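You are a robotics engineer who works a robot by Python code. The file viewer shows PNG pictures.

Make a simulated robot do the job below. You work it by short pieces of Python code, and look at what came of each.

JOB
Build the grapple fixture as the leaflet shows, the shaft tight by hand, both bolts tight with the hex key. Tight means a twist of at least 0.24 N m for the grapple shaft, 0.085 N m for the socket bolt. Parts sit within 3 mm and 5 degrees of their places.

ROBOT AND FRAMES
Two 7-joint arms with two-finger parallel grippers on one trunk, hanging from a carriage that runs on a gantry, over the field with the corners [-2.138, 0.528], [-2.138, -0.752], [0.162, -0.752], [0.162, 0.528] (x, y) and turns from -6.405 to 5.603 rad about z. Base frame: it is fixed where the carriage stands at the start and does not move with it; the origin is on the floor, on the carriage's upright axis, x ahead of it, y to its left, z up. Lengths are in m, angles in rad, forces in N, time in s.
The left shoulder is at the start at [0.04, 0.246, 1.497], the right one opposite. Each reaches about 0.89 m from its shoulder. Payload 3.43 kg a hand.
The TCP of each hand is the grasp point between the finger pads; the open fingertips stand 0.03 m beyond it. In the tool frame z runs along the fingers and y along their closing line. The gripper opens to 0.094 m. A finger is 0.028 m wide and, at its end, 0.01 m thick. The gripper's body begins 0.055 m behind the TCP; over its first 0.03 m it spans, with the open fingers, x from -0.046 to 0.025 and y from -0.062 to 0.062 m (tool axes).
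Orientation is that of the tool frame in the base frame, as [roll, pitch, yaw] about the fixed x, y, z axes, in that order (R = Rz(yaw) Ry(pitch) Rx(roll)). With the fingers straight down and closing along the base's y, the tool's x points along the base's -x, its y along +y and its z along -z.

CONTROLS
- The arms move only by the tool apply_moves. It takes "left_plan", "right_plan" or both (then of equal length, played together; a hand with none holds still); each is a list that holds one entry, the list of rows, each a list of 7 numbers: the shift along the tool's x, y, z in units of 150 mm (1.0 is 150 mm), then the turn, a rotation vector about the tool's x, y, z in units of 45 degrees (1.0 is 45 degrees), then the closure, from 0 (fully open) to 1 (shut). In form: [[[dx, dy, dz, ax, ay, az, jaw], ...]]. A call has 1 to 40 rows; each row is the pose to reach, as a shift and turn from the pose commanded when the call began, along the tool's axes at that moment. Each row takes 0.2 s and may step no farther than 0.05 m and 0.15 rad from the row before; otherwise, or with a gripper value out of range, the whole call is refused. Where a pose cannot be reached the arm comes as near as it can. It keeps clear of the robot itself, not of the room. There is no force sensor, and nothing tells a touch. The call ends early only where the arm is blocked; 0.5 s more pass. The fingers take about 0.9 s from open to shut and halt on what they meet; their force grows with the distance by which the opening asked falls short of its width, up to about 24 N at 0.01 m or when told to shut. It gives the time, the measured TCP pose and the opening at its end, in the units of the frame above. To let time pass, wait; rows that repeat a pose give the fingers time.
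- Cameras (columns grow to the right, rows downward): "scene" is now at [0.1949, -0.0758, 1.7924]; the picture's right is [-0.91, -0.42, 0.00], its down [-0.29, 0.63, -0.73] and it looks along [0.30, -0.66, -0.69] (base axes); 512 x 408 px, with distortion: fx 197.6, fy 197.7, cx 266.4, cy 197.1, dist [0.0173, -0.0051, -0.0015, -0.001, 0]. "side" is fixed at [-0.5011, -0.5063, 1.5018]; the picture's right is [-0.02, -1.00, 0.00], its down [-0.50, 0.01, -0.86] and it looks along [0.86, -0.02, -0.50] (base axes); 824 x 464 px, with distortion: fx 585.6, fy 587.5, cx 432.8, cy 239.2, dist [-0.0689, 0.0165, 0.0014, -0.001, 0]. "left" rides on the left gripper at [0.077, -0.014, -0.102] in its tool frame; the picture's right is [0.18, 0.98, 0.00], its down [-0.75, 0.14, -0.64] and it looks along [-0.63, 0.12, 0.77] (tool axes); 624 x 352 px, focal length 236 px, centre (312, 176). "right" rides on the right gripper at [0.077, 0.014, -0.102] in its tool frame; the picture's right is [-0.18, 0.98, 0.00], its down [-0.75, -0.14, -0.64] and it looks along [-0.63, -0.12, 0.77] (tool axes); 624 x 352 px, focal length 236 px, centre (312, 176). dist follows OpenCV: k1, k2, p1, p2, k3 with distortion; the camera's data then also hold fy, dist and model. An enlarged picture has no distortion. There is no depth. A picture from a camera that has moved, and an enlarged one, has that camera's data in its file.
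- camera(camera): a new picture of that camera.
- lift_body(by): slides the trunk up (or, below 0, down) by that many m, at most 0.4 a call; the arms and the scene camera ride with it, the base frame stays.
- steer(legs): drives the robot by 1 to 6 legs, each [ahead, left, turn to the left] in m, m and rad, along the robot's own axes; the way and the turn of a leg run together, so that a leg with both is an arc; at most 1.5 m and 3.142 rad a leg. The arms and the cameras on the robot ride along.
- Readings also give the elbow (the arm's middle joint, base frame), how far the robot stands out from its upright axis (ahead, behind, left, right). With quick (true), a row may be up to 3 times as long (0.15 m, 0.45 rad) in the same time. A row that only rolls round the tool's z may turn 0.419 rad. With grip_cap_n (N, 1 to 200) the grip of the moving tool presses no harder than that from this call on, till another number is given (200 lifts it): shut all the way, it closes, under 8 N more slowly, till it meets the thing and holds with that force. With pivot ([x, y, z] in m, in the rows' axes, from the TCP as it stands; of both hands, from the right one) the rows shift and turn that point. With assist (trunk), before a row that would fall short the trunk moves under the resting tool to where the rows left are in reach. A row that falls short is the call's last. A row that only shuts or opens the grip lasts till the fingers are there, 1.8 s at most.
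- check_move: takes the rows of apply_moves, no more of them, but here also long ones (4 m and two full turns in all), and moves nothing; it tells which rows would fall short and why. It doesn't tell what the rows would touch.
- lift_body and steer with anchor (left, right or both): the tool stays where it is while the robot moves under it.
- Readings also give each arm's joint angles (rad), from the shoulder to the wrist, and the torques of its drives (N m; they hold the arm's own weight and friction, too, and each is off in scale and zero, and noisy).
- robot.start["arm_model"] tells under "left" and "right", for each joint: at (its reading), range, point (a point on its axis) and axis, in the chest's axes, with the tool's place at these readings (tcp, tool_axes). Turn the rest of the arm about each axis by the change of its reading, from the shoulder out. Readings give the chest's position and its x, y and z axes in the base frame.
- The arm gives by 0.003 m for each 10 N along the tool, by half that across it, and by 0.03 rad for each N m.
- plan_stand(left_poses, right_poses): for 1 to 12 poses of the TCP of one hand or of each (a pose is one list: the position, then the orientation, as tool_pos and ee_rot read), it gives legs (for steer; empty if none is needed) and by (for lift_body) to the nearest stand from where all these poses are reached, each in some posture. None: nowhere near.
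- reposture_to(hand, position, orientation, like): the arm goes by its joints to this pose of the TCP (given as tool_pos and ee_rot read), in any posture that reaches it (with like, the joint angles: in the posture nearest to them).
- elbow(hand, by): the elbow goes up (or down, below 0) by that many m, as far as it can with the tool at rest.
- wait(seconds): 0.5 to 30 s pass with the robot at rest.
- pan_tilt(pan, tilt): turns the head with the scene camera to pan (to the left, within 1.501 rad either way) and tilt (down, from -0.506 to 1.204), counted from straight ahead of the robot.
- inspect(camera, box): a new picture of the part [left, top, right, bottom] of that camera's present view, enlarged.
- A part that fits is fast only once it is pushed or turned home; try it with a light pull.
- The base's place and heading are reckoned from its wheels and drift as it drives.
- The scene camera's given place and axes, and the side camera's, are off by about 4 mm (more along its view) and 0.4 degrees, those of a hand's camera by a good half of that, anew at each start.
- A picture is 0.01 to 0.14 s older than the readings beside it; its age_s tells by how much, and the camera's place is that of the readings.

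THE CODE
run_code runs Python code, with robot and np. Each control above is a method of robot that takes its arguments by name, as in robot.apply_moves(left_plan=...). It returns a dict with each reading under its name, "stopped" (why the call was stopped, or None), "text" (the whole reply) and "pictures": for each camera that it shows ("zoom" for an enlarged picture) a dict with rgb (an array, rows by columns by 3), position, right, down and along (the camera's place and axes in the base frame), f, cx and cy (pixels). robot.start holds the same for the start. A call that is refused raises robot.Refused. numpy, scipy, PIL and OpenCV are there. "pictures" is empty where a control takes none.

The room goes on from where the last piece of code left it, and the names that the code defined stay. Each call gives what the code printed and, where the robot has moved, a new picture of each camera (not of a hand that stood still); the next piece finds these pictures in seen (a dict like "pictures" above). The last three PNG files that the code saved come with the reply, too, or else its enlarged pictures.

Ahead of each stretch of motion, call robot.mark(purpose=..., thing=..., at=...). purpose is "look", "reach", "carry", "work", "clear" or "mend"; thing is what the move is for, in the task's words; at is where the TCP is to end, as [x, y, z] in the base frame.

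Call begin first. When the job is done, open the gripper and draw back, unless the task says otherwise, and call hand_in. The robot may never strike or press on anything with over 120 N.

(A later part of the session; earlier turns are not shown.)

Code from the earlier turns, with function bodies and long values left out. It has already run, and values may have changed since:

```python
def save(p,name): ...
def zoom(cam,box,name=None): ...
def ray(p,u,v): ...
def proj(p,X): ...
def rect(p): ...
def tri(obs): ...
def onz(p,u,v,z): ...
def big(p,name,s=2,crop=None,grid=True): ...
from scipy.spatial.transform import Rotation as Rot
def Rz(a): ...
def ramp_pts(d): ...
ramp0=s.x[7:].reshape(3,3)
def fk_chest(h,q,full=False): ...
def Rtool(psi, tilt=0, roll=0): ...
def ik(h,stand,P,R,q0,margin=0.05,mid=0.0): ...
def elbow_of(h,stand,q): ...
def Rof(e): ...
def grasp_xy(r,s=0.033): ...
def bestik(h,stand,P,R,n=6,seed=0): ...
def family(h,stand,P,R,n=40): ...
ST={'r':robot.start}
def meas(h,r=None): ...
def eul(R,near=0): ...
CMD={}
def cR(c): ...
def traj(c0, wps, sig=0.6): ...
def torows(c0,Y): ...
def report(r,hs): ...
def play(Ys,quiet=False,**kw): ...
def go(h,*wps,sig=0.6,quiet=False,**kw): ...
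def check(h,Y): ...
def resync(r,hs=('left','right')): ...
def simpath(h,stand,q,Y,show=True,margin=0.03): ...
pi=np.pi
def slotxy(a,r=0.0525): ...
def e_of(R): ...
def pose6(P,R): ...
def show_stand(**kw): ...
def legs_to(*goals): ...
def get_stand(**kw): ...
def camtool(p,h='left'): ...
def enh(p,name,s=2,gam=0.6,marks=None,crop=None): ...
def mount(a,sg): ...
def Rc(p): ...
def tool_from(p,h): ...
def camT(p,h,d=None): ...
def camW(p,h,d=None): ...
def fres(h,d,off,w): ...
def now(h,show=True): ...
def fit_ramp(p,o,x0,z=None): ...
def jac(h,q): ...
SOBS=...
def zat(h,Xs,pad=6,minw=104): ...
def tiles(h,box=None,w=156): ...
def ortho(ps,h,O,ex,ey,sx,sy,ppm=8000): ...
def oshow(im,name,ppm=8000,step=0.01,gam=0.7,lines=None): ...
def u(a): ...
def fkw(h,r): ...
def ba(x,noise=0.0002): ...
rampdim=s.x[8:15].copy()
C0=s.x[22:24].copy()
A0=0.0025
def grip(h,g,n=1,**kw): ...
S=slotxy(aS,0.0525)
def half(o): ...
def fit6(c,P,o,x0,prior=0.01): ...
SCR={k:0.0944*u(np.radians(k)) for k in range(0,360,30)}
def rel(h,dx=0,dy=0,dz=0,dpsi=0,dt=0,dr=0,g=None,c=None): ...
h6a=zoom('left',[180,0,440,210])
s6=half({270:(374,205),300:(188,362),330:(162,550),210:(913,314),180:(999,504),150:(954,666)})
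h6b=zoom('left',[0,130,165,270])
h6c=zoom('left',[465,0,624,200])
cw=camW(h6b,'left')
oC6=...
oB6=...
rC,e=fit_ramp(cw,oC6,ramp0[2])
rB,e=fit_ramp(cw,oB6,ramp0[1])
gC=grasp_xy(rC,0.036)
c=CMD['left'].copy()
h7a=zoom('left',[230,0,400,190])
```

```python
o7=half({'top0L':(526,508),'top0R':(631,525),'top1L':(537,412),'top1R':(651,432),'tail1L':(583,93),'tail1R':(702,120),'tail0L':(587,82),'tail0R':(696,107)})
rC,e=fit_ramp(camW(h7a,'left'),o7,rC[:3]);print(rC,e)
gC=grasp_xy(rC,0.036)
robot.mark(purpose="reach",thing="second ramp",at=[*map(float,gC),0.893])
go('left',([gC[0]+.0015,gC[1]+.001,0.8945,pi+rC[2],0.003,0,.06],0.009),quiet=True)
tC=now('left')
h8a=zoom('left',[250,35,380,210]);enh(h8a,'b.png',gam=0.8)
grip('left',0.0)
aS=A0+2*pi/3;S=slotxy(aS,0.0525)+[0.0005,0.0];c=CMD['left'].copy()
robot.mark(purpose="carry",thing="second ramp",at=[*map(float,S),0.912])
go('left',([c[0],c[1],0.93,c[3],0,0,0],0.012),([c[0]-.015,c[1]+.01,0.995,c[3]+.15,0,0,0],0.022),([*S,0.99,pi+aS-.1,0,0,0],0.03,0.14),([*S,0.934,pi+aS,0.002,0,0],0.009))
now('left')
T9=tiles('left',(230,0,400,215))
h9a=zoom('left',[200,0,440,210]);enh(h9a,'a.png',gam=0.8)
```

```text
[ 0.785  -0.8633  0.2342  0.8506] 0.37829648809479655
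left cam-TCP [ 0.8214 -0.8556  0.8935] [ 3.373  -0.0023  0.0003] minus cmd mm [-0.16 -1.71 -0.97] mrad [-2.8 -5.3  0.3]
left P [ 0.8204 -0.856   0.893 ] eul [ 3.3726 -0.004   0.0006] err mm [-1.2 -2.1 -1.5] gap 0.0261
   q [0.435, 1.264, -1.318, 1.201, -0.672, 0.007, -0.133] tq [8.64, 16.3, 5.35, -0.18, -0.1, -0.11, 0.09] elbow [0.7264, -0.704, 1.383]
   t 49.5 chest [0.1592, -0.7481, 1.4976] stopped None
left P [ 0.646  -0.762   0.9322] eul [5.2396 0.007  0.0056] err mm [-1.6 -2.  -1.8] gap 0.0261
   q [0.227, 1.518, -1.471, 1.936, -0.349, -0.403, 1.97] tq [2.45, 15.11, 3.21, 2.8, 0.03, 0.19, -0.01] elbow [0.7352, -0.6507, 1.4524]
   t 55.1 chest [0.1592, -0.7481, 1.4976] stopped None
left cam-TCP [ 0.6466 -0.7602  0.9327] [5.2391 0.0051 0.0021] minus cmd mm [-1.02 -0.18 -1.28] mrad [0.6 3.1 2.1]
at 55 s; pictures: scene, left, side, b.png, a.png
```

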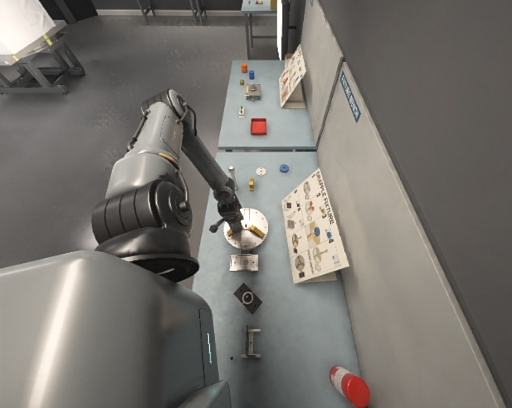

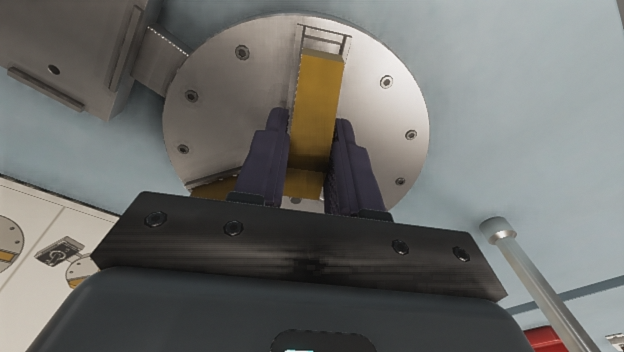

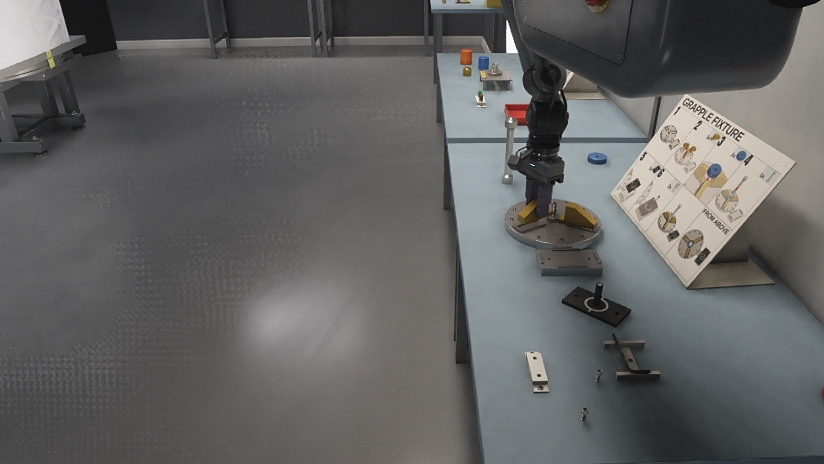

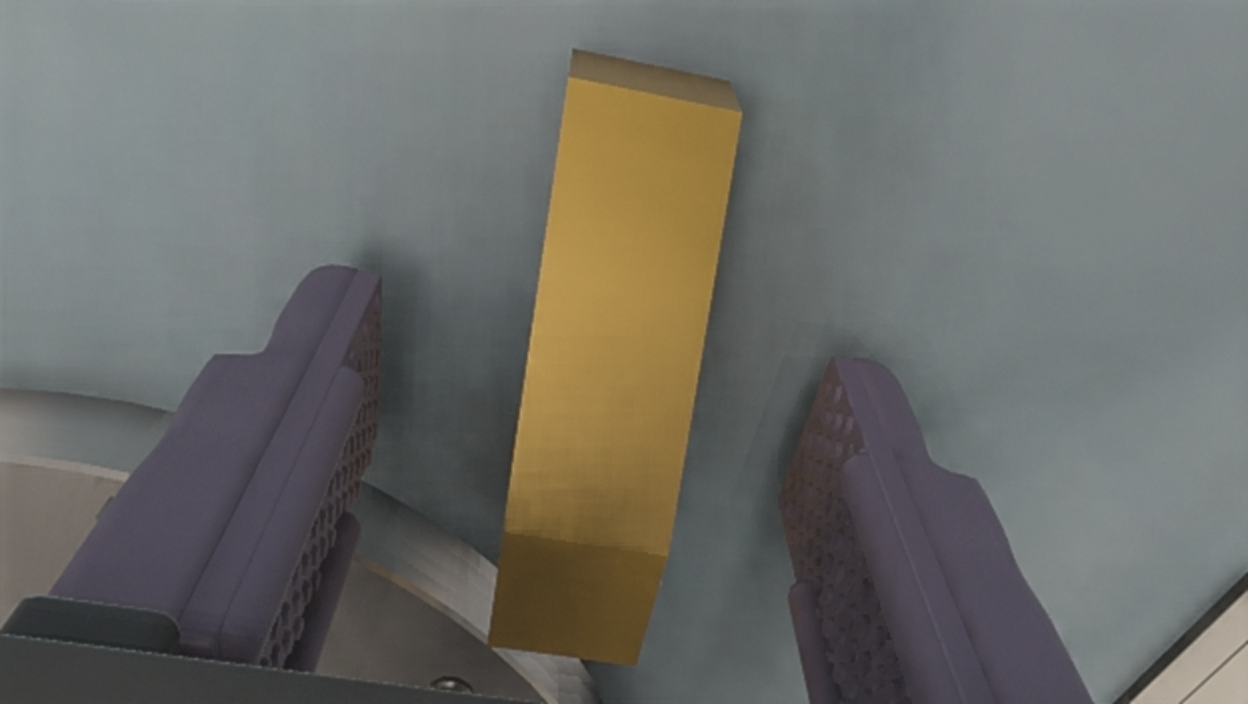

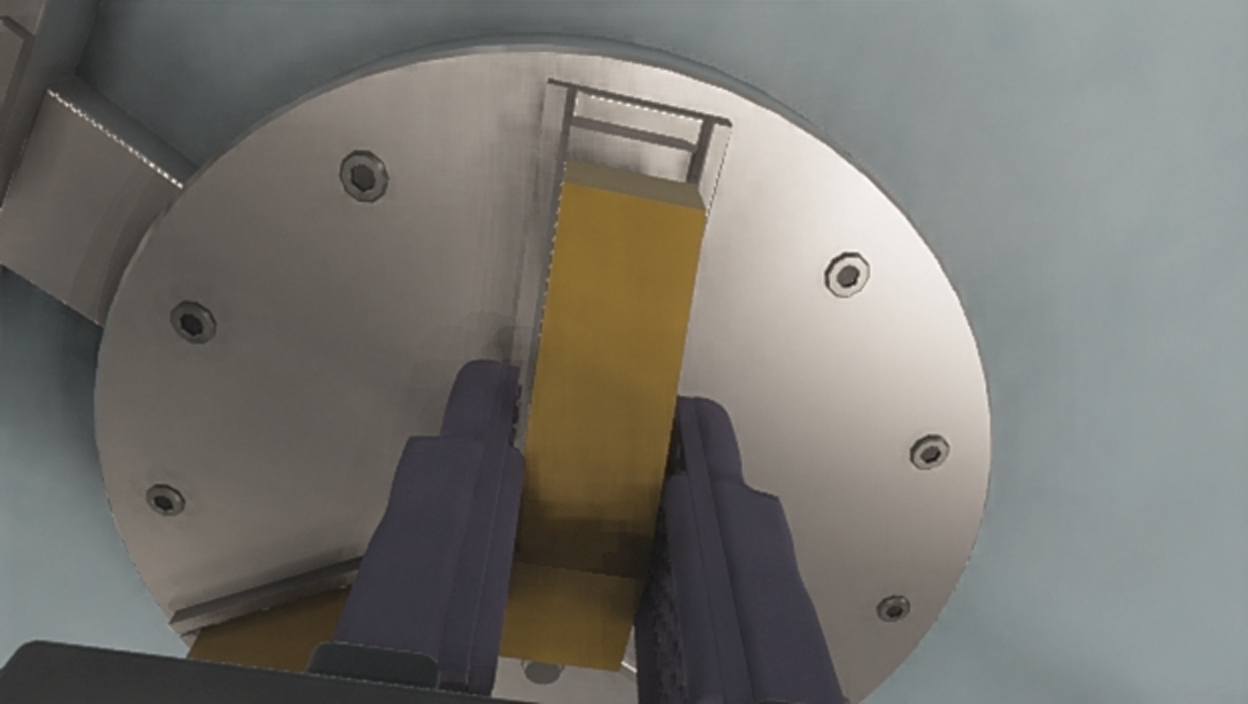

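```python
cw=camW(h9a,'left')
s9=half({150:(363,178),180:(192,324),210:(163,502),90:(848,275),60:(931,453),30:(894,609)})
o9=half({'top1R':(644,580),'top0R':(620,672),'tail1L':(563,182),'tail1R':(707,212),'tail0L':(567,161),'tail0R':(697,187)})
def offs(cw,o,sc,aS):
    b,e1=fit6(cw,SCR,sc,[*C0,.872,0],0.002);rr,e2=fit6(cw,ramp_pts(rampdim),o,[*(C0+0.016*u(aS)[:2]),.89,aS],0.01)
    print('base',b,e1);print('ramp',rr,e2)
    a=aS-A0+b[3];R=Rz(rr[3])@Rot.from_rotvec([rr[4],rr[5],0]).as_matrix()
    for n,s_ in(('toe',0),('tail',rampdim[0])):
        d=rr[:3]+R@[s_,0,0]-b[:3];print(n,'radial %.2f lateral %.2f above screw tops %.2f'%(1000*d@u(a),1000*d@u(a+pi/2),1000*d[2]))
    return b,rr
b,rr=offs(cw,o9,s9,aS);SOBS.append((h9a,s9))
o8=half({'top0L':(488,646),'top0R':(637,666),'top1L':(503,531),'top1R':(669,556),'tail1L':(568,77),'tail1R':(742,113),'tail0L':(573,48),'tail0R':(730,82)})
print(fit6(camW(h8a,'left'),ramp_pts(rampdim),o8,[*rC[:2],.85,rC[2]],0.002),tC)
oshow(ortho(T9,'left',np.r_[b[:2],b[2]+0.003]+0.07*u(aS),u(aS),u(aS+pi/2),0.1,0.06,12000),'a.png',12000)
```

```text
base [ 0.6723 -0.8043  0.8727  0.0041 -0.0007  0.0013] 0.25932530019376726
ramp [ 0.6657 -0.7921  0.8904  2.1056 -0.0095  0.0134] 0.3799307477524671
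toe radial 13.85 lateral -0.51 above screw tops 17.78
tail radial 95.21 lateral 0.07 above screw tops 16.69
(array([ 0.7858, -0.8638,  0.8511,  0.237 , -0.0003,  0.0004]), np.float64(0.247688397950889)) [ 0.8214 -0.8556  0.8935  3.373  -0.0023  0.0003]
at 55 s; pictures: a.png
```

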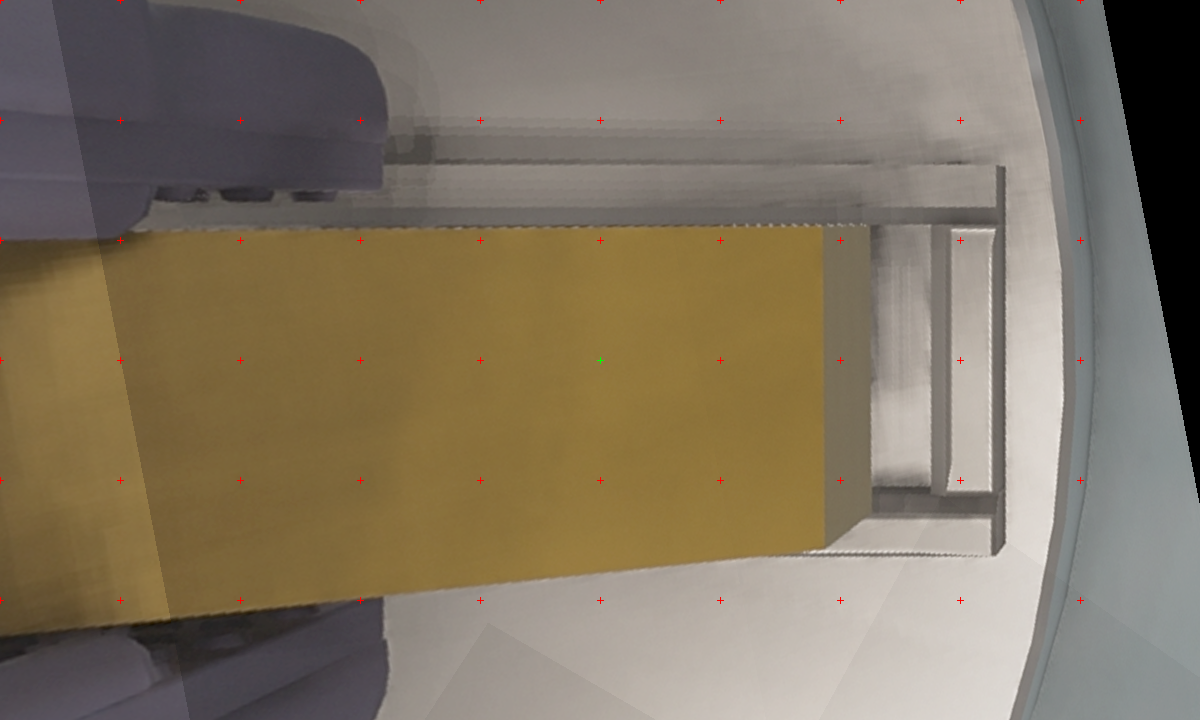

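```python
d=0.0028*u(aS)+0.0002*u(aS+pi/2)
go('left',(rel('left',d[0],d[1],-0.005,-0.004),0.0025),(rel('left',d[0],d[1],-0.0195,-0.004),0.0018))
now('left')
h10a=zoom('left',[200,0,440,210]);enh(h10a,'a.png',gam=0.8)
zoom('side',[505,190,575,235],'b.png')
```

```text
left P [ 0.6449 -0.7597  0.9139] eul [5.2366 0.009  0.0026] err mm [-1.1 -2.  -0.6] gap 0.0261
   q [0.209, 1.473, -1.48, 1.881, -0.316, -0.396, 1.95] tq [1.32, 16.01, 1.44, 2.76, -0.65, -0.28, 0.03] elbow [0.7336, -0.6553, 1.4359]
   t 57.7 chest [0.1593, -0.7485, 1.4976] stopped None
left cam-TCP [ 0.6453 -0.7587  0.9144] [5.236  0.0087 0.0005] minus cmd mm [-0.78 -1.06 -0.12] mrad [1.5 6.7 0.5]
at 58 s; pictures: scene, left, side, a.png, b.png
```

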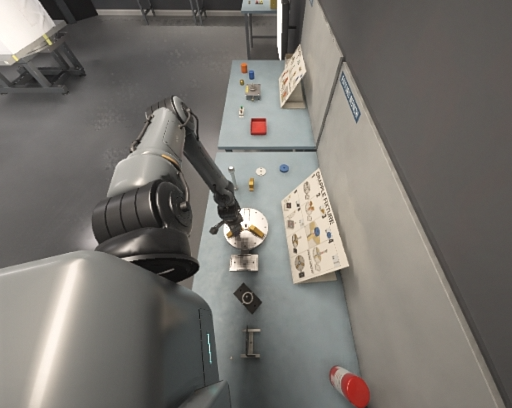

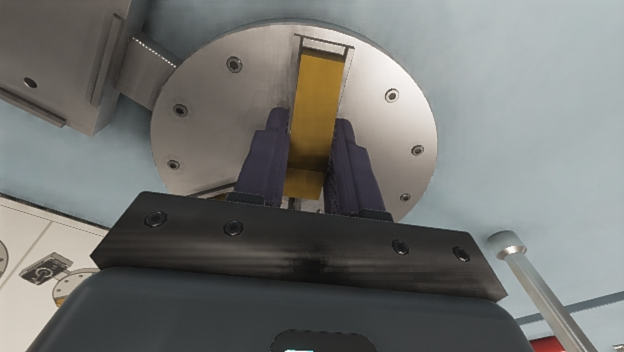

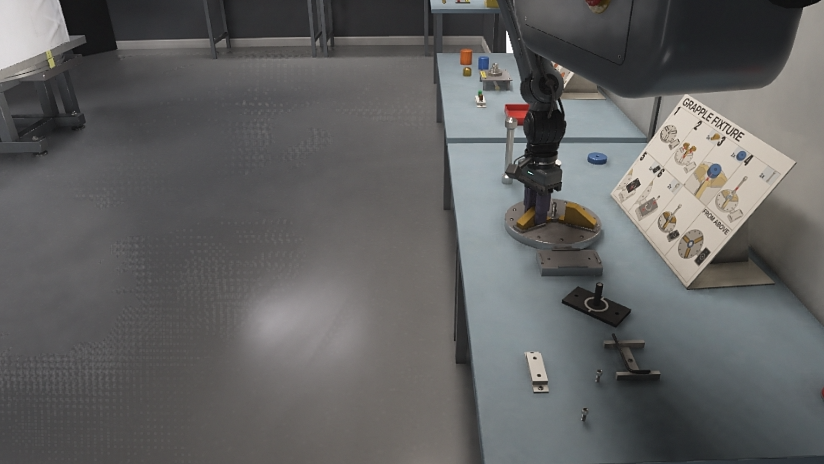

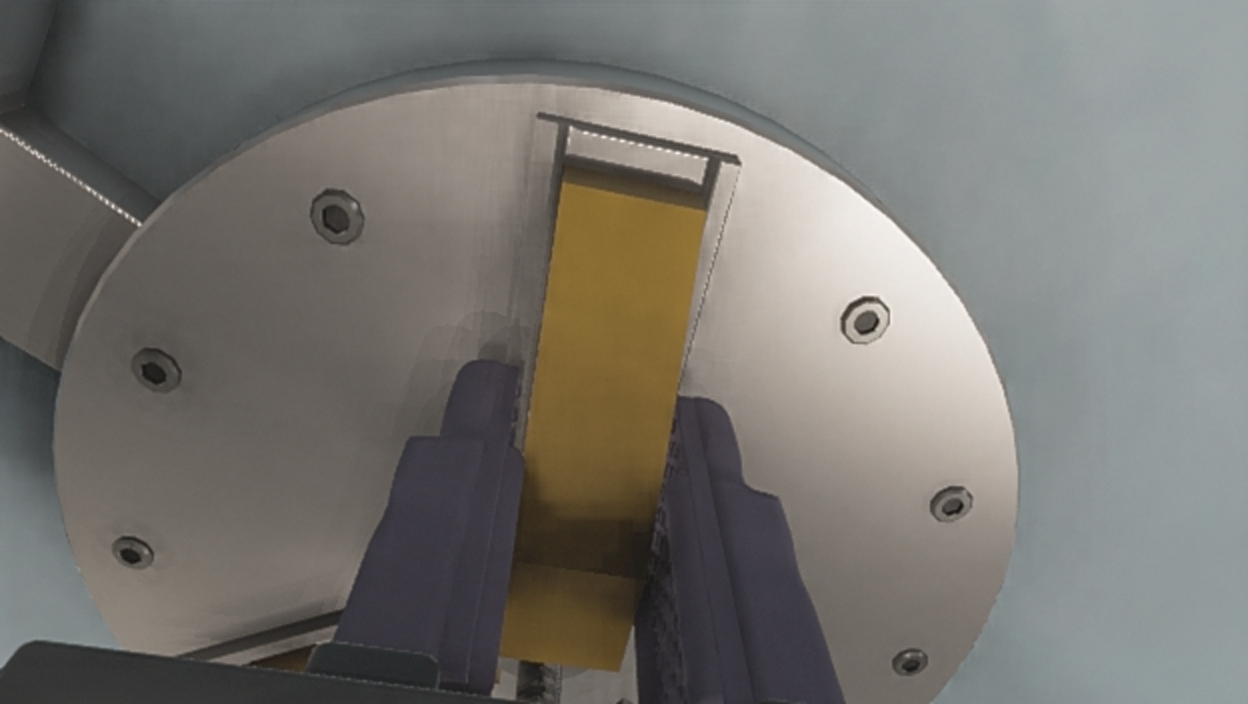

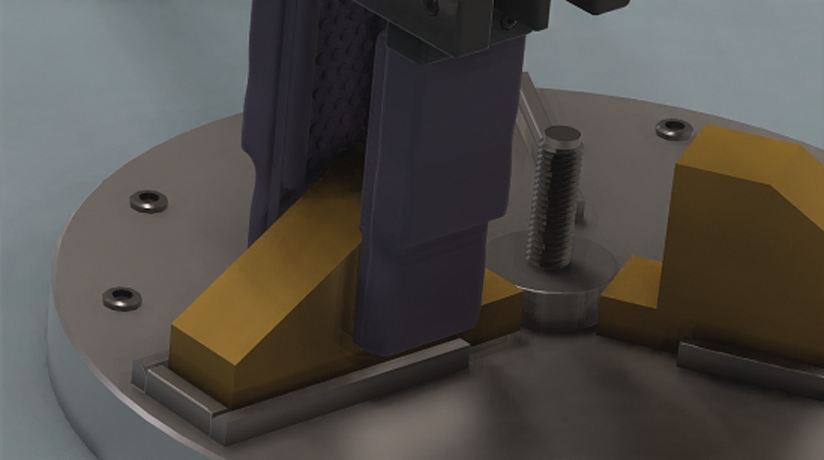

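```python
rB=np.array([0.9025,-0.8238,-0.013]);gB=grasp_xy(rB,0.036)
c=CMD['left'].copy()
W=[(rel('left',dz=0.04,g=0.056),0.010),([c[0]+.01,c[1]-.005,0.99,c[3]-.15,0,0,0.06],0.02),([0.82,-0.83,0.99,pi+.15,0,0,.06],0.03,0.14),([gB[0],gB[1]-.002,0.98,pi+rB[2],0,0,.06],0.025),([gB[0]+.001,gB[1]+.001,0.952,pi+rB[2],0,0,.06],0.011)]
Y=traj(CMD['left'],W+[([*gB,0.893,pi+rB[2],0,0,.06],0.02)])
print(len(Y),robot.check_move(left_plan=[torows(CMD['left'],Y)])['text'])
robot.mark(purpose="clear",thing="second ramp",at=[float(c[0]),float(c[1]),0.96])
grip('left',0.05,quiet=True)
robot.mark(purpose="reach",thing="third ramp",at=[*map(float,gB),0.95])
go('left',*W)
now('left')
h11a=zoom('left',[230,0,400,190]);enh(h11a,'a.png',gam=0.8)
zoom('side',[505,165,605,235],'b.png')
```

```text
31 every row is in reach
left P [ 0.9373 -0.8231  0.9505] eul [ 3.1306 -0.004   0.0016] err mm [-2.2  0.2 -1.5] gap 0.0602
   q [0.529, 1.253, -1.257, 0.792, -0.852, 0.246, -0.689] tq [8.07, 18.76, 4.67, -2.28, 0.06, -0.1, 0.08] elbow [0.7259, -0.715, 1.3872]
   t 64.4 chest [0.1574, -0.748, 1.4987] stopped None
left cam-TCP [ 0.9388 -0.824   0.9494] [ 3.1311 -0.0065  0.001 ] minus cmd mm [-0.68 -0.74 -2.58] mrad [ 2.5 -6.5  1. ]
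at 64 s; pictures: scene, left, side, a.png, b.png
```

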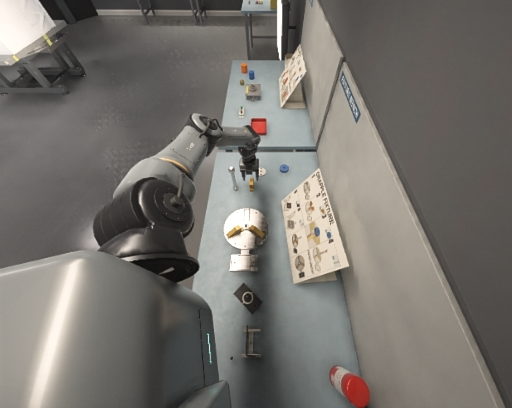

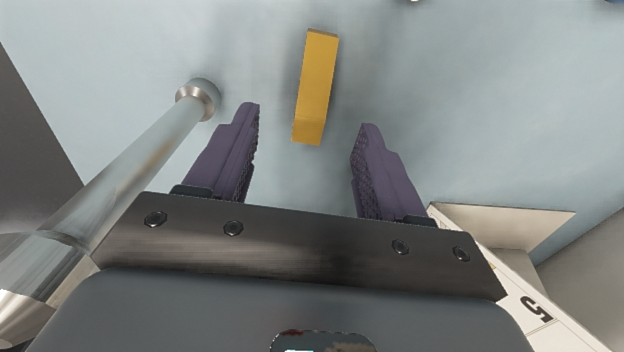

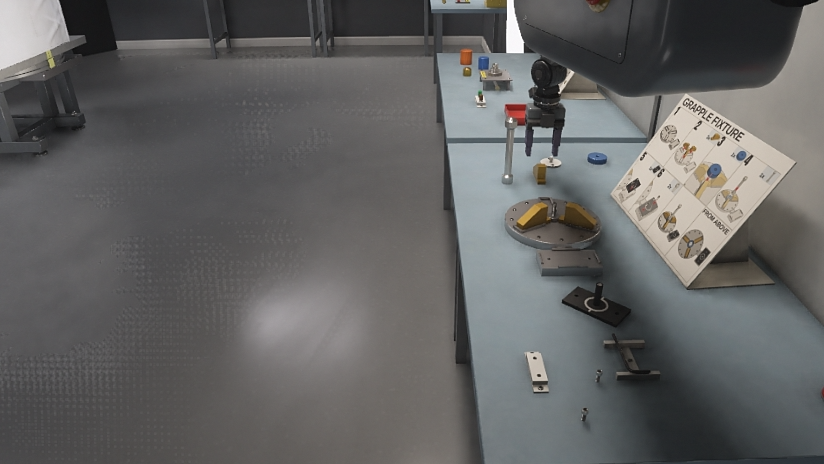

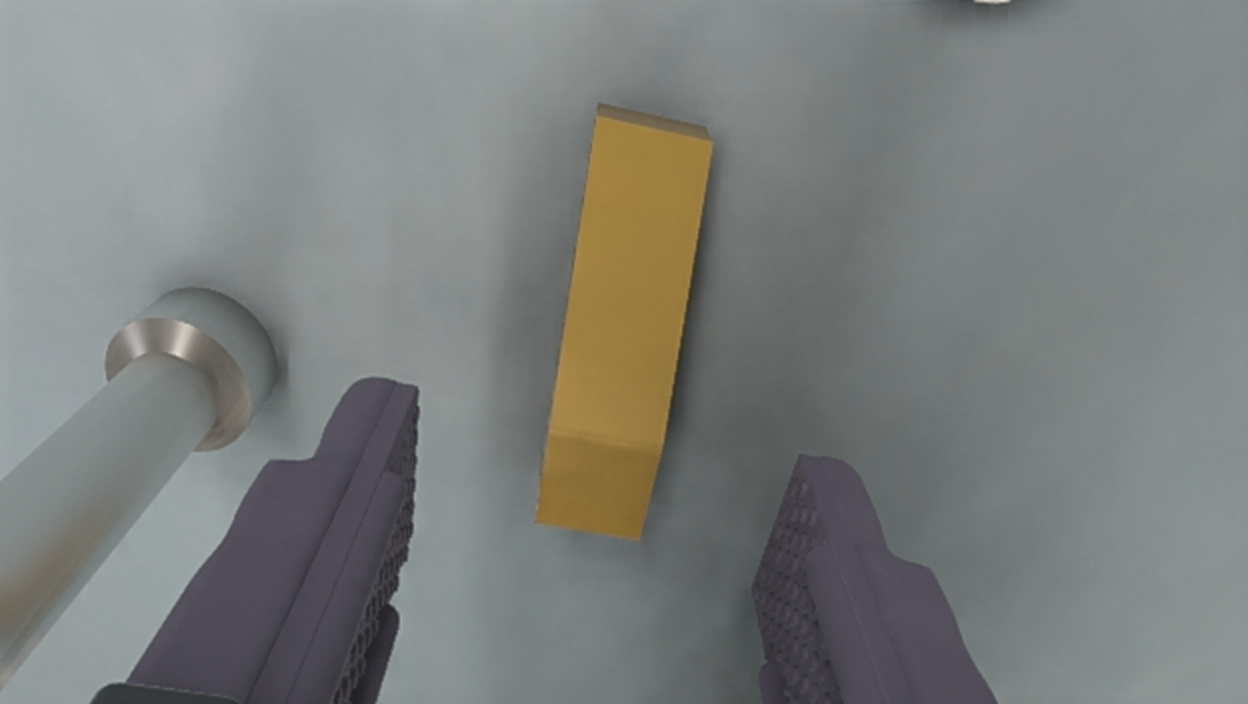

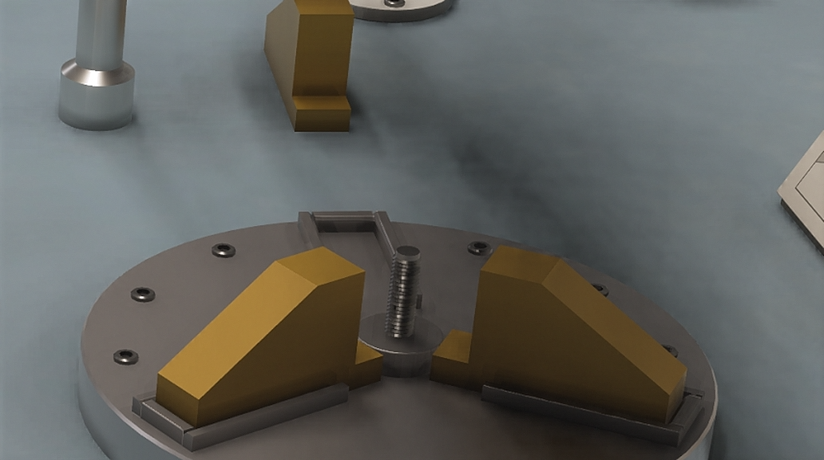

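```python
o11=half({'top0L':(536,523),'top0R':(640,541),'top1L':(548,431),'top1R':(662,450),'tail1L':(596,114),'tail1R':(713,142),'tail0L':(598,102),'tail0R':(706,127)})
rB,e=fit_ramp(camW(h11a,'left'),o11,rB[:3]);print(rB,e)
h11b=zoom('left',[0,65,240,352])
gB=grasp_xy(rB,0.036)
robot.mark(purpose="reach",thing="third ramp",at=[*map(float,gB),0.893])
go('left',([gB[0]+.001,gB[1]+.0005,0.8955,pi+rB[2],0.004,0,.056],0.007),quiet=True)
tB=now('left')
h12a=zoom('left',[250,35,380,210])
grip('left',0.0)
aS=A0;S=slotxy(aS,0.0535);c=CMD['left'].copy()
robot.mark(purpose="carry",thing="third ramp",at=[*map(float,S),0.912])
go('left',([c[0]-.003,c[1],0.93,c[3],0,0,0],0.008),([c[0]-.06,c[1]-.003,0.965,c[3],0,0,0],0.018),([S[0]+.015,S[1],0.96,pi+aS,0,0,0],0.025),([S[0]+.001,S[1],0.935,pi+aS,0.002,0,0],0.006))
now('left')
T13=tiles('left',(230,0,400,215))
h13a=zoom('left',[200,0,440,210]);enh(h13a,'a.png',gam=0.8)
```

```text
[ 0.9042 -0.8251 -0.0112  0.8502] 0.4186604696176435
left cam-TCP [ 0.9408 -0.8242  0.8948] [ 3.1278 -0.0005 -0.0011] minus cmd mm [-0.39  0.73 -0.65] mrad [-2.6 -4.5 -1.1]
left P [ 0.9408 -0.8259  0.8958] eul [ 3.1296  0.001  -0.0016] err mm [-0.4 -0.9  0.3] gap 0.0257
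   q [0.634, 0.939, -1.562, 0.272, -0.761, 0.517, -0.717] tq [10.29, 15.56, 1.91, -4.25, -0.04, 0.04, 0.01] elbow [0.6857, -0.7849, 1.3145]
   t 68.0 chest [0.1581, -0.7479, 1.4972] stopped None
left P [ 0.728  -0.807   0.9332] eul [ 3.1486 -0.003  -0.0036] err mm [ 0.  -1.7 -1.8] gap 0.0257
   q [0.154, 1.485, -1.19, 1.712, -0.548, -0.209, -0.168] tq [5.11, 17.14, 5.09, 0.87, 0.08, 0.0, 0.03] elbow [0.7361, -0.6571, 1.4442]
   t 72.5 chest [0.1581, -0.7479, 1.4971] stopped None
left cam-TCP [ 0.7273 -0.8057  0.9324] [ 3.1477 -0.0055 -0.0016] minus cmd mm [-0.73 -0.43 -2.65] mrad [ 3.6 -7.5 -1.6]
at 73 s; pictures: scene, left, side, a.png
```

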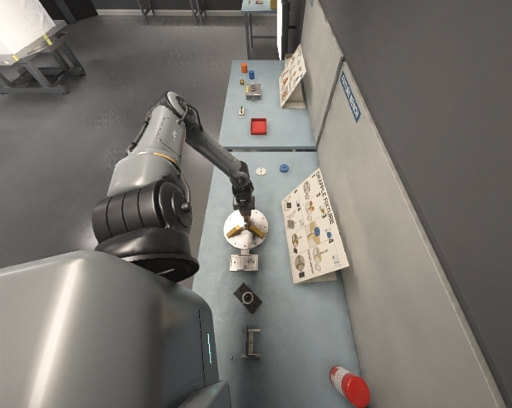

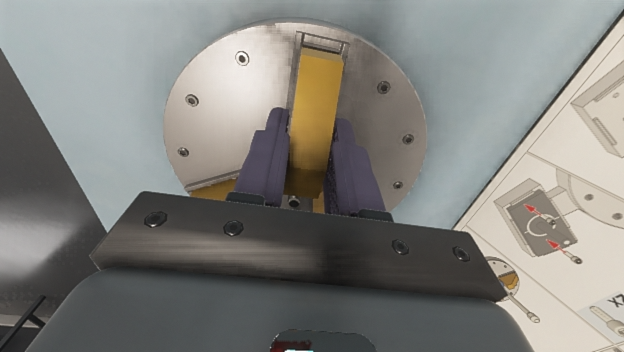

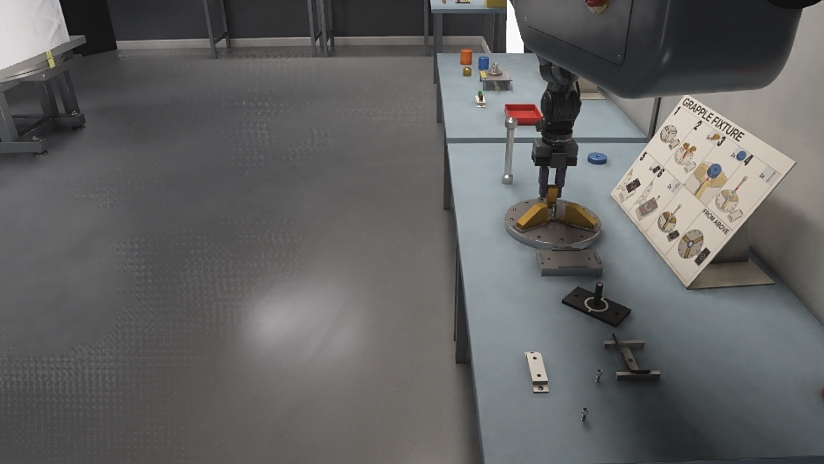

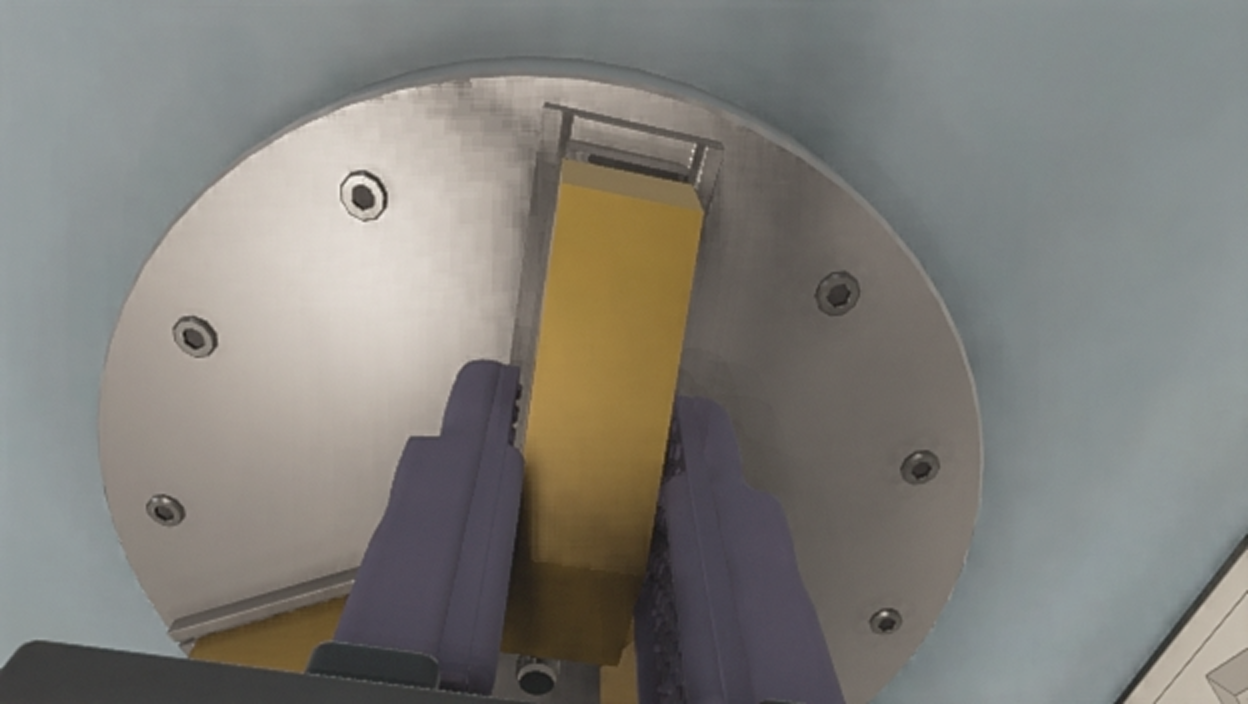

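```python
s13=half({30:(363,197),60:(194,338),90:(164,511),330:(838,295),300:(921,468),270:(886,622)})
o13=half({'top1R':(642,576),'top0R':(619,666),'tail1L':(559,180),'tail1R':(704,212),'tail0L':(563,158),'tail0R':(693,186)})
b,rr=offs(camW(h13a,'left'),o13,s13,aS);SOBS.append((h13a,s13))
oshow(ortho(T13,'left',np.r_[b[:2],b[2]+0.003]+0.07*u(b[3]),u(b[3]),u(b[3]+pi/2),0.1,0.06,12000),'a.png',12000)
zoom('side',[525,178,585,218],'b.png')
```

```text
base [ 0.6729 -0.8052  0.8717  0.0016  0.0001 -0.0003] 0.18626104274378524
ramp [ 0.6904 -0.8056  0.8882  0.0134  0.0028 -0.0014] 0.510757946564649
toe radial 17.49 lateral -0.47 above screw tops 16.58
tail radial 98.85 lateral 0.49 above screw tops 16.69
at 73 s; pictures: a.png, b.png
```

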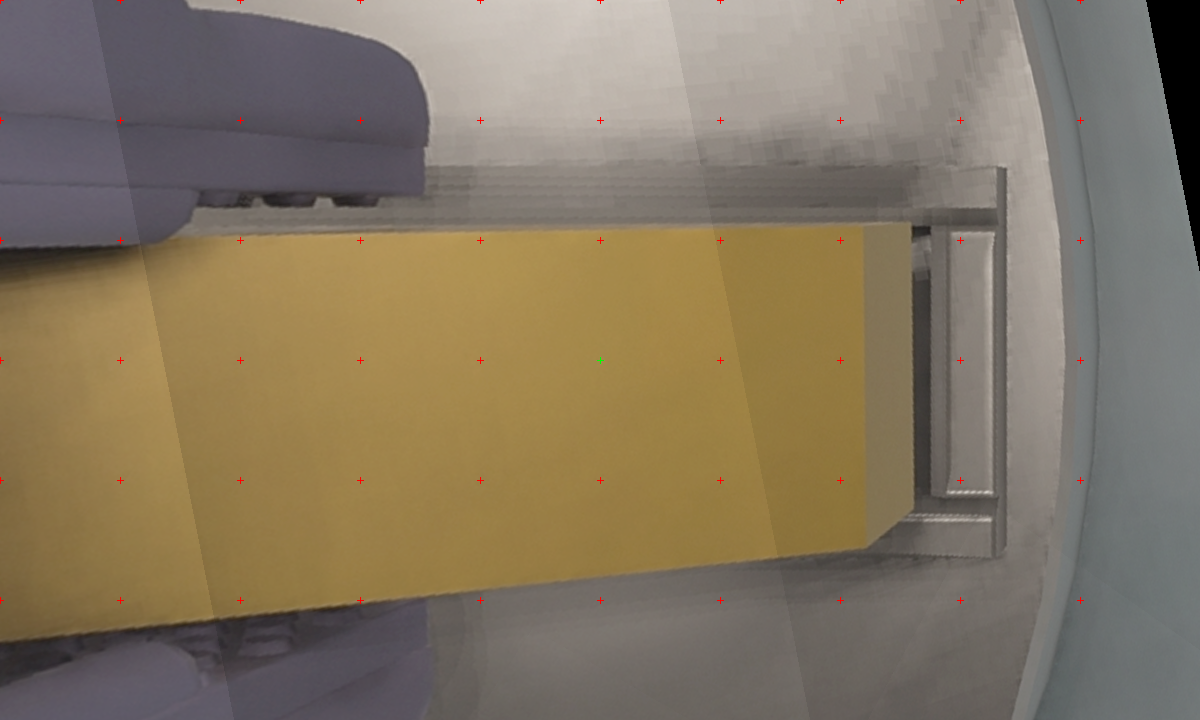

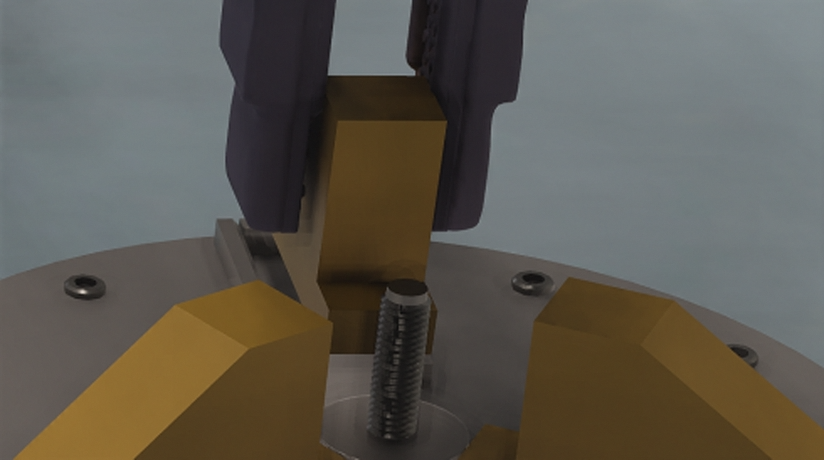

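```python
go('left',(rel('left',-0.0012,0,-0.005,-0.011),0.0025),(rel('left',-0.0012,0,-0.0195,-0.011),0.0018))
now('left')
h14a=zoom('left',[200,0,440,210]);enh(h14a,'a.png',gam=0.8)
zoom('side',[525,178,585,218],'b.png')
```

```text
left P [ 0.7254 -0.8077  0.914 ] eul [ 3.1316 -0.002  -0.0006] err mm [-1.4 -2.4 -1.5] gap 0.0257
   q [0.15, 1.438, -1.196, 1.66, -0.536, -0.213, -0.204] tq [3.55, 16.79, 4.4, 0.64, 0.11, -0.02, 0.09] elbow [0.7329, -0.6589, 1.4287]
   t 75.2 chest [0.1582, -0.7479, 1.4972] stopped None
left cam-TCP [ 0.7265 -0.8059  0.9152] [ 3.1319 -0.0043 -0.0025] minus cmd mm [-0.28 -0.62 -0.26] mrad [-1.2 -6.3 -2.5]
at 75 s; pictures: scene, left, side, a.png, b.png
```

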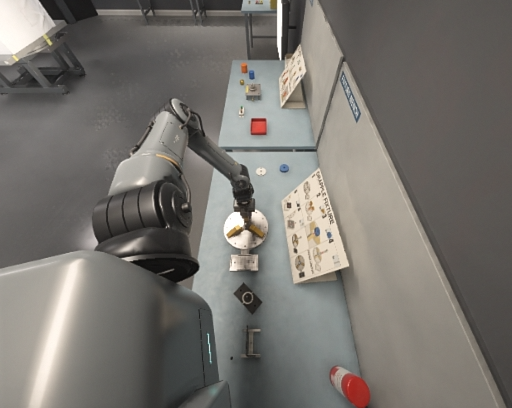

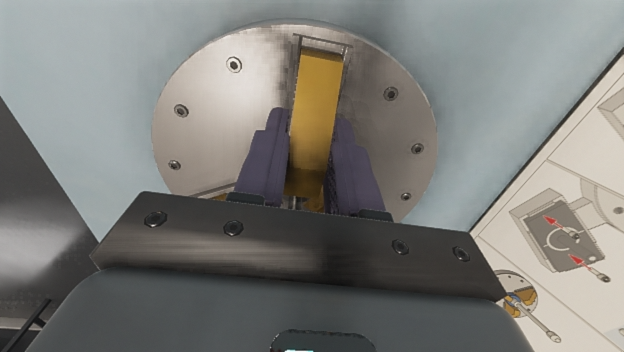

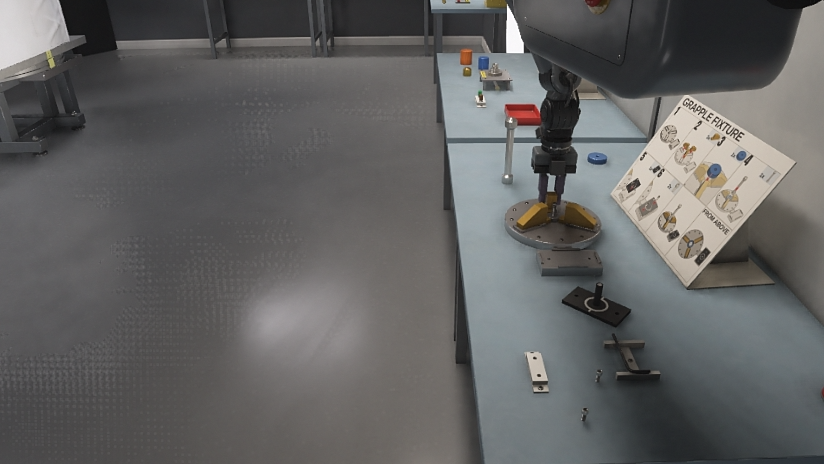

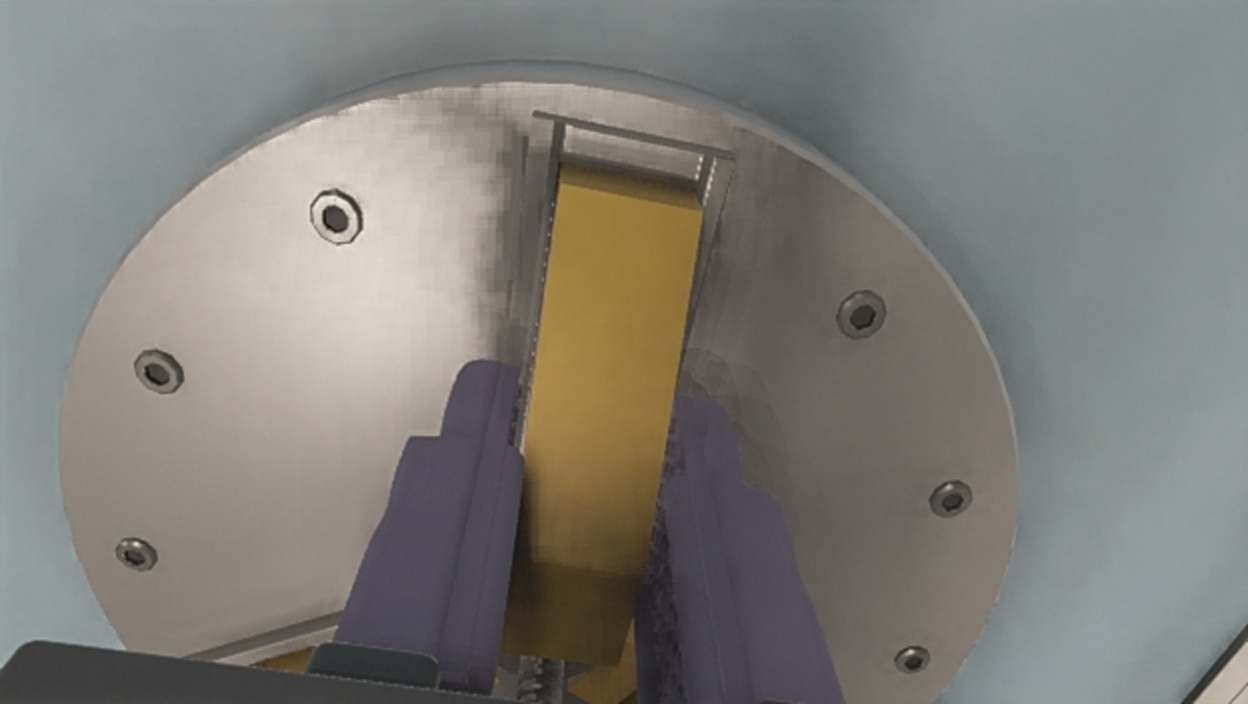

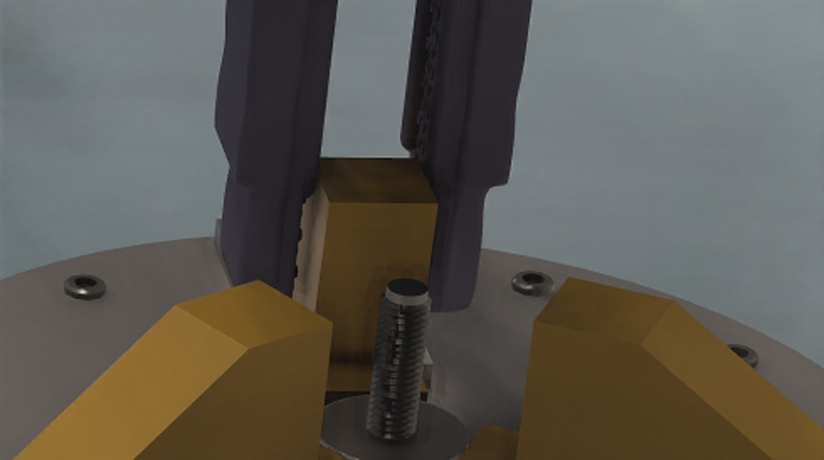

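```python
zd=zoom('side',[570,143,626,175],'a.png');print(zd['f'])
stand=(0.158,-0.748,-1.31,1.4975)
qn=np.array(ST['r']['left_joint angles'])
Dxy=np.array([1.064,-1.016]);az=-0.40
def disc_tcp(Dxy,az,t,zc=0.856,ahead=0.0):
    R=Rtool(pi+az,-t);return np.r_[np.r_[Dxy,zc]+ahead*u(az)-R@[-0.014,0,0.03],pi+az,-t,0]
for t in (0.3,0.35,0.4,0.45,0.5):
    for by in (-0.2,-0.25,-0.3,-0.35):
        g=np.r_[disc_tcp(Dxy,az,t),0.08];g[2]-=by
        Y=traj(CMD['left'],[(rel('left',dz=.08),),(g,)])
        Q,e=simpath('left',stand,qn,Y)
        print(t,by,Q[-1].round(2),round(e,4),(elbow_of('left',stand,Q[-1])[3]+[0,0,by]).round(2))
```

```text
8262.4
0.3 -0.2 [ 0.9   0.8   0.43  0.23 -0.13 -1.05 -2.97] 0.0042 [ 0.7  -0.85  1.18]
0.3 -0.25 [ 1.1   0.91  0.04  0.09 -0.56 -0.97 -2.52] 0.0002 [ 0.72 -0.85  1.18]
0.3 -0.3 [ 1.25  0.96 -0.21  0.07 -0.8  -0.94 -2.28] 0.0002 [ 0.72 -0.85  1.16]
0.3 -0.35 [ 1.39  0.98 -0.34  0.06 -0.94 -0.97 -2.17] 0.0001 [ 0.72 -0.84  1.14]
0.35 -0.2 [ 0.96  0.86  0.16  0.12 -0.41 -0.89 -2.63] 0.0002 [ 0.71 -0.85  1.2 ]
0.35 -0.25 [ 1.15  0.93 -0.27  0.07 -0.77 -0.77 -2.22] 0.0001 [ 0.72 -0.85  1.19]
0.35 -0.3 [ 1.31  0.96 -0.58  0.06 -0.98 -0.67 -2.  ] 0.0002 [ 0.72 -0.85  1.17]
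0.35 -0.35 [ 1.42  1.   -0.71  0.13 -1.12 -0.68 -1.87] 0.0002 [ 0.72 -0.85  1.14]
0.4 -0.2 [ 1.    0.9  -0.19  0.09 -0.65 -0.68 -2.27] 0.0002 [ 0.71 -0.85  1.21]
0.4 -0.25 [ 1.19  0.95 -0.83  0.13 -0.96 -0.39 -1.79] 0.0002 [ 0.71 -0.86  1.19]
0.4 -0.3 [ 1.17  1.07 -0.79  0.39 -1.1  -0.48 -1.63] 0.0002 [ 0.73 -0.82  1.15]
0.4 -0.35 [ 1.24  1.1  -0.71  0.44 -1.2  -0.6  -1.63] 0.0002 [ 0.73 -0.81  1.11]
0.45 -0.2 [ 1.06  0.92 -0.86  0.14 -0.83 -0.28 -1.74] 0.0002 [ 0.71 -0.86  1.21]
0.45 -0.25 [ 1.01  1.09 -0.85  0.5  -0.97 -0.35 -1.52] 0.0002 [ 0.73 -0.8   1.17]
0.45 -0.3 [ 1.03  1.15 -0.75  0.59 -1.08 -0.46 -1.51] 0.0002 [ 0.73 -0.79  1.14]
0.45 -0.35 [ 1.1   1.17 -0.66  0.62 -1.19 -0.57 -1.52] 0.0002 [ 0.74 -0.78  1.1 ]
0.5 -0.2 [ 0.9   1.07 -0.92  0.51 -0.82 -0.27 -1.46] 0.0001 [ 0.72 -0.8   1.2 ]
0.5 -0.25 [ 0.9   1.16 -0.82  0.66 -0.93 -0.36 -1.42] 0.0001 [ 0.73 -0.78  1.17]
0.5 -0.3 [ 0.93  1.2  -0.73  0.74 -1.04 -0.44 -1.42] 0.0001 [ 0.74 -0.77  1.13]
0.5 -0.35 [ 0.99  1.22 -0.63  0.76 -1.16 -0.54 -1.44] 0.0001 [ 0.74 -0.76  1.1 ]
at 75 s; pictures: a.png
```

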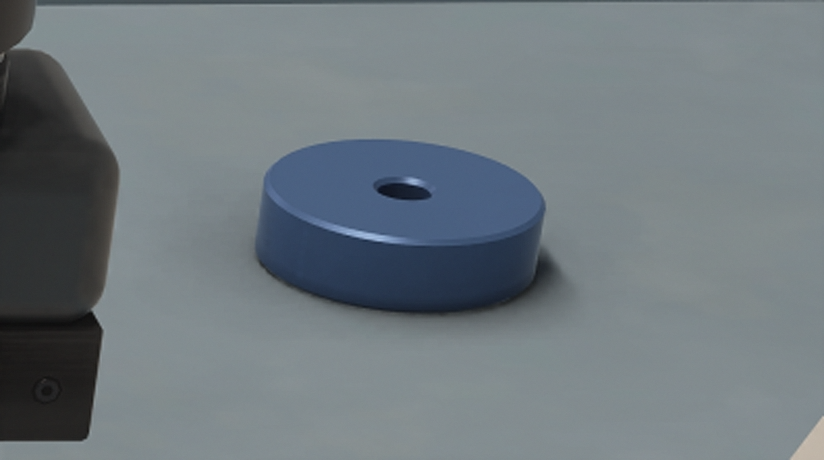

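```python
def circ(c,r,z=None,n=90):
    a=np.linspace(0,2*pi,n);c=np.array(c,float)
    return np.c_[c[0]+r*np.cos(a),c[1]+r*np.sin(a),np.full(n,c[2] if z is None else z)]
Xc=onz(zd,404,188,0.864);print(Xc,onz(zd,262,180,0.863)-Xc,onz(zd,546,208,0.863)-Xc)
for hh in (0.014,0.015,0.016):
    Xc=onz(zd,404,188,0.849+hh);uv=proj(zd,circ(Xc,0.0275,0.849));print(hh,uv[:,1].max(),uv[:,0].min(),uv[:,0].max())
tD=0.48;by=-0.28
gD=np.r_[disc_tcp(Dxy,az,tD,0.855),0.085];pre=rel('left',-0.012*np.cos(az),-0.012*np.sin(az),0.045,c=gD);print(gD,pre)
hi=rel('left',dz=-by,c=pre);c=CMD['left'].copy()
W=[(rel('left',dz=0.04,g=0.056),0.010),([c[0]+.02,c[1]-.01,1.0,c[3],-0.03,0,0.07],0.02),(hi,0.04)]
Y=traj(CMD['left'],W+[(rel('left',dz=-by,c=gD),0.03)])
tx=robot.check_move(left_plan=[torows(CMD['left'],Y)])['text'];print(len(Y),tx)
if tx.startswith('every'):
    robot.mark(purpose="clear",thing="third ramp",at=[float(c[0]),float(c[1]),0.96])
    grip('left',0.05,quiet=True)
    robot.mark(purpose="reach",thing="blue disc",at=[*map(float,pre[:3])])
    go('left',*W)
    zoom('side',[505,165,605,235],'b.png')
    r=robot.lift_body(by=by);ST['r']=r
    for h in CMD: CMD[h][2]+=by
    report(r,['left','right']);now('left')
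    h15a=zoom('left',[200,20,420,200]);enh(h15a,'a.png',gam=0.8)
```

```text
[ 1.0547 -1.0081  0.864 ] [ 0.0072  0.0269 -0.001 ] [-0.0086 -0.0266 -0.001 ]
0.014 305.5464849453231 255.28849533099446 533.3421322025947
0.015 310.3627248944297 254.400227481201 532.7998163353764
0.016 315.19129562794615 253.50972426487942 532.256126891321
[ 1.0627 -1.0154  0.8881  2.7416 -0.48    0.      0.085 ] [ 1.0516 -1.0108  0.9331  2.7416 -0.48    0.      0.085 ]
21 every row is in reach
left P [ 1.049  -1.0114  1.2142] eul [ 2.7406 -0.484  -0.0046] err mm [-2.6 -0.6  1.1] gap 0.0851
   q [0.909, 1.251, -0.679, 0.846, -1.138, -0.478, -1.339] tq [12.71, 13.21, 7.5, 3.58, 0.88, -0.15, 0.09] elbow [0.7377, -0.7518, 1.4394]
   t 80.5 chest [0.1582, -0.7479, 1.4972] stopped None
left P [ 1.0482 -1.0111  0.9331] eul [ 2.7406 -0.484  -0.0046] err mm [-3.4 -0.3  0. ] gap 0.0851
   q [0.93, 1.26, -0.737, 0.855, -1.126, -0.452, -1.316] tq [12.69, 12.07, 7.64, 2.19, 1.01, -0.06, 0.07] elbow [0.7416, -0.7506, 1.1673]
right P [-0.2767 -1.0615  0.8808] eul [-1.3116 -0.     -0.0006] err mm [0.8 0.2 1.8] gap 0.094
   q [0.141, 2.142, -0.997, 2.328, -0.607, -0.04, 1.963] tq [3.49, 17.1, 3.93, 0.2, 0.03, 0.22, -0.13] elbow [-0.3587, -0.9205, 1.3829]
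   t 84.5 chest [0.1581, -0.7484, 1.2224] stopped None
left cam-TCP [ 1.0486 -1.01    0.9343] [ 2.7411 -0.4846 -0.0045] minus cmd mm [-3.06  0.78  1.24] mrad [-0.5 -4.6 -4.5]
at 84 s; pictures: scene, right, left, side, b.png, a.png
```

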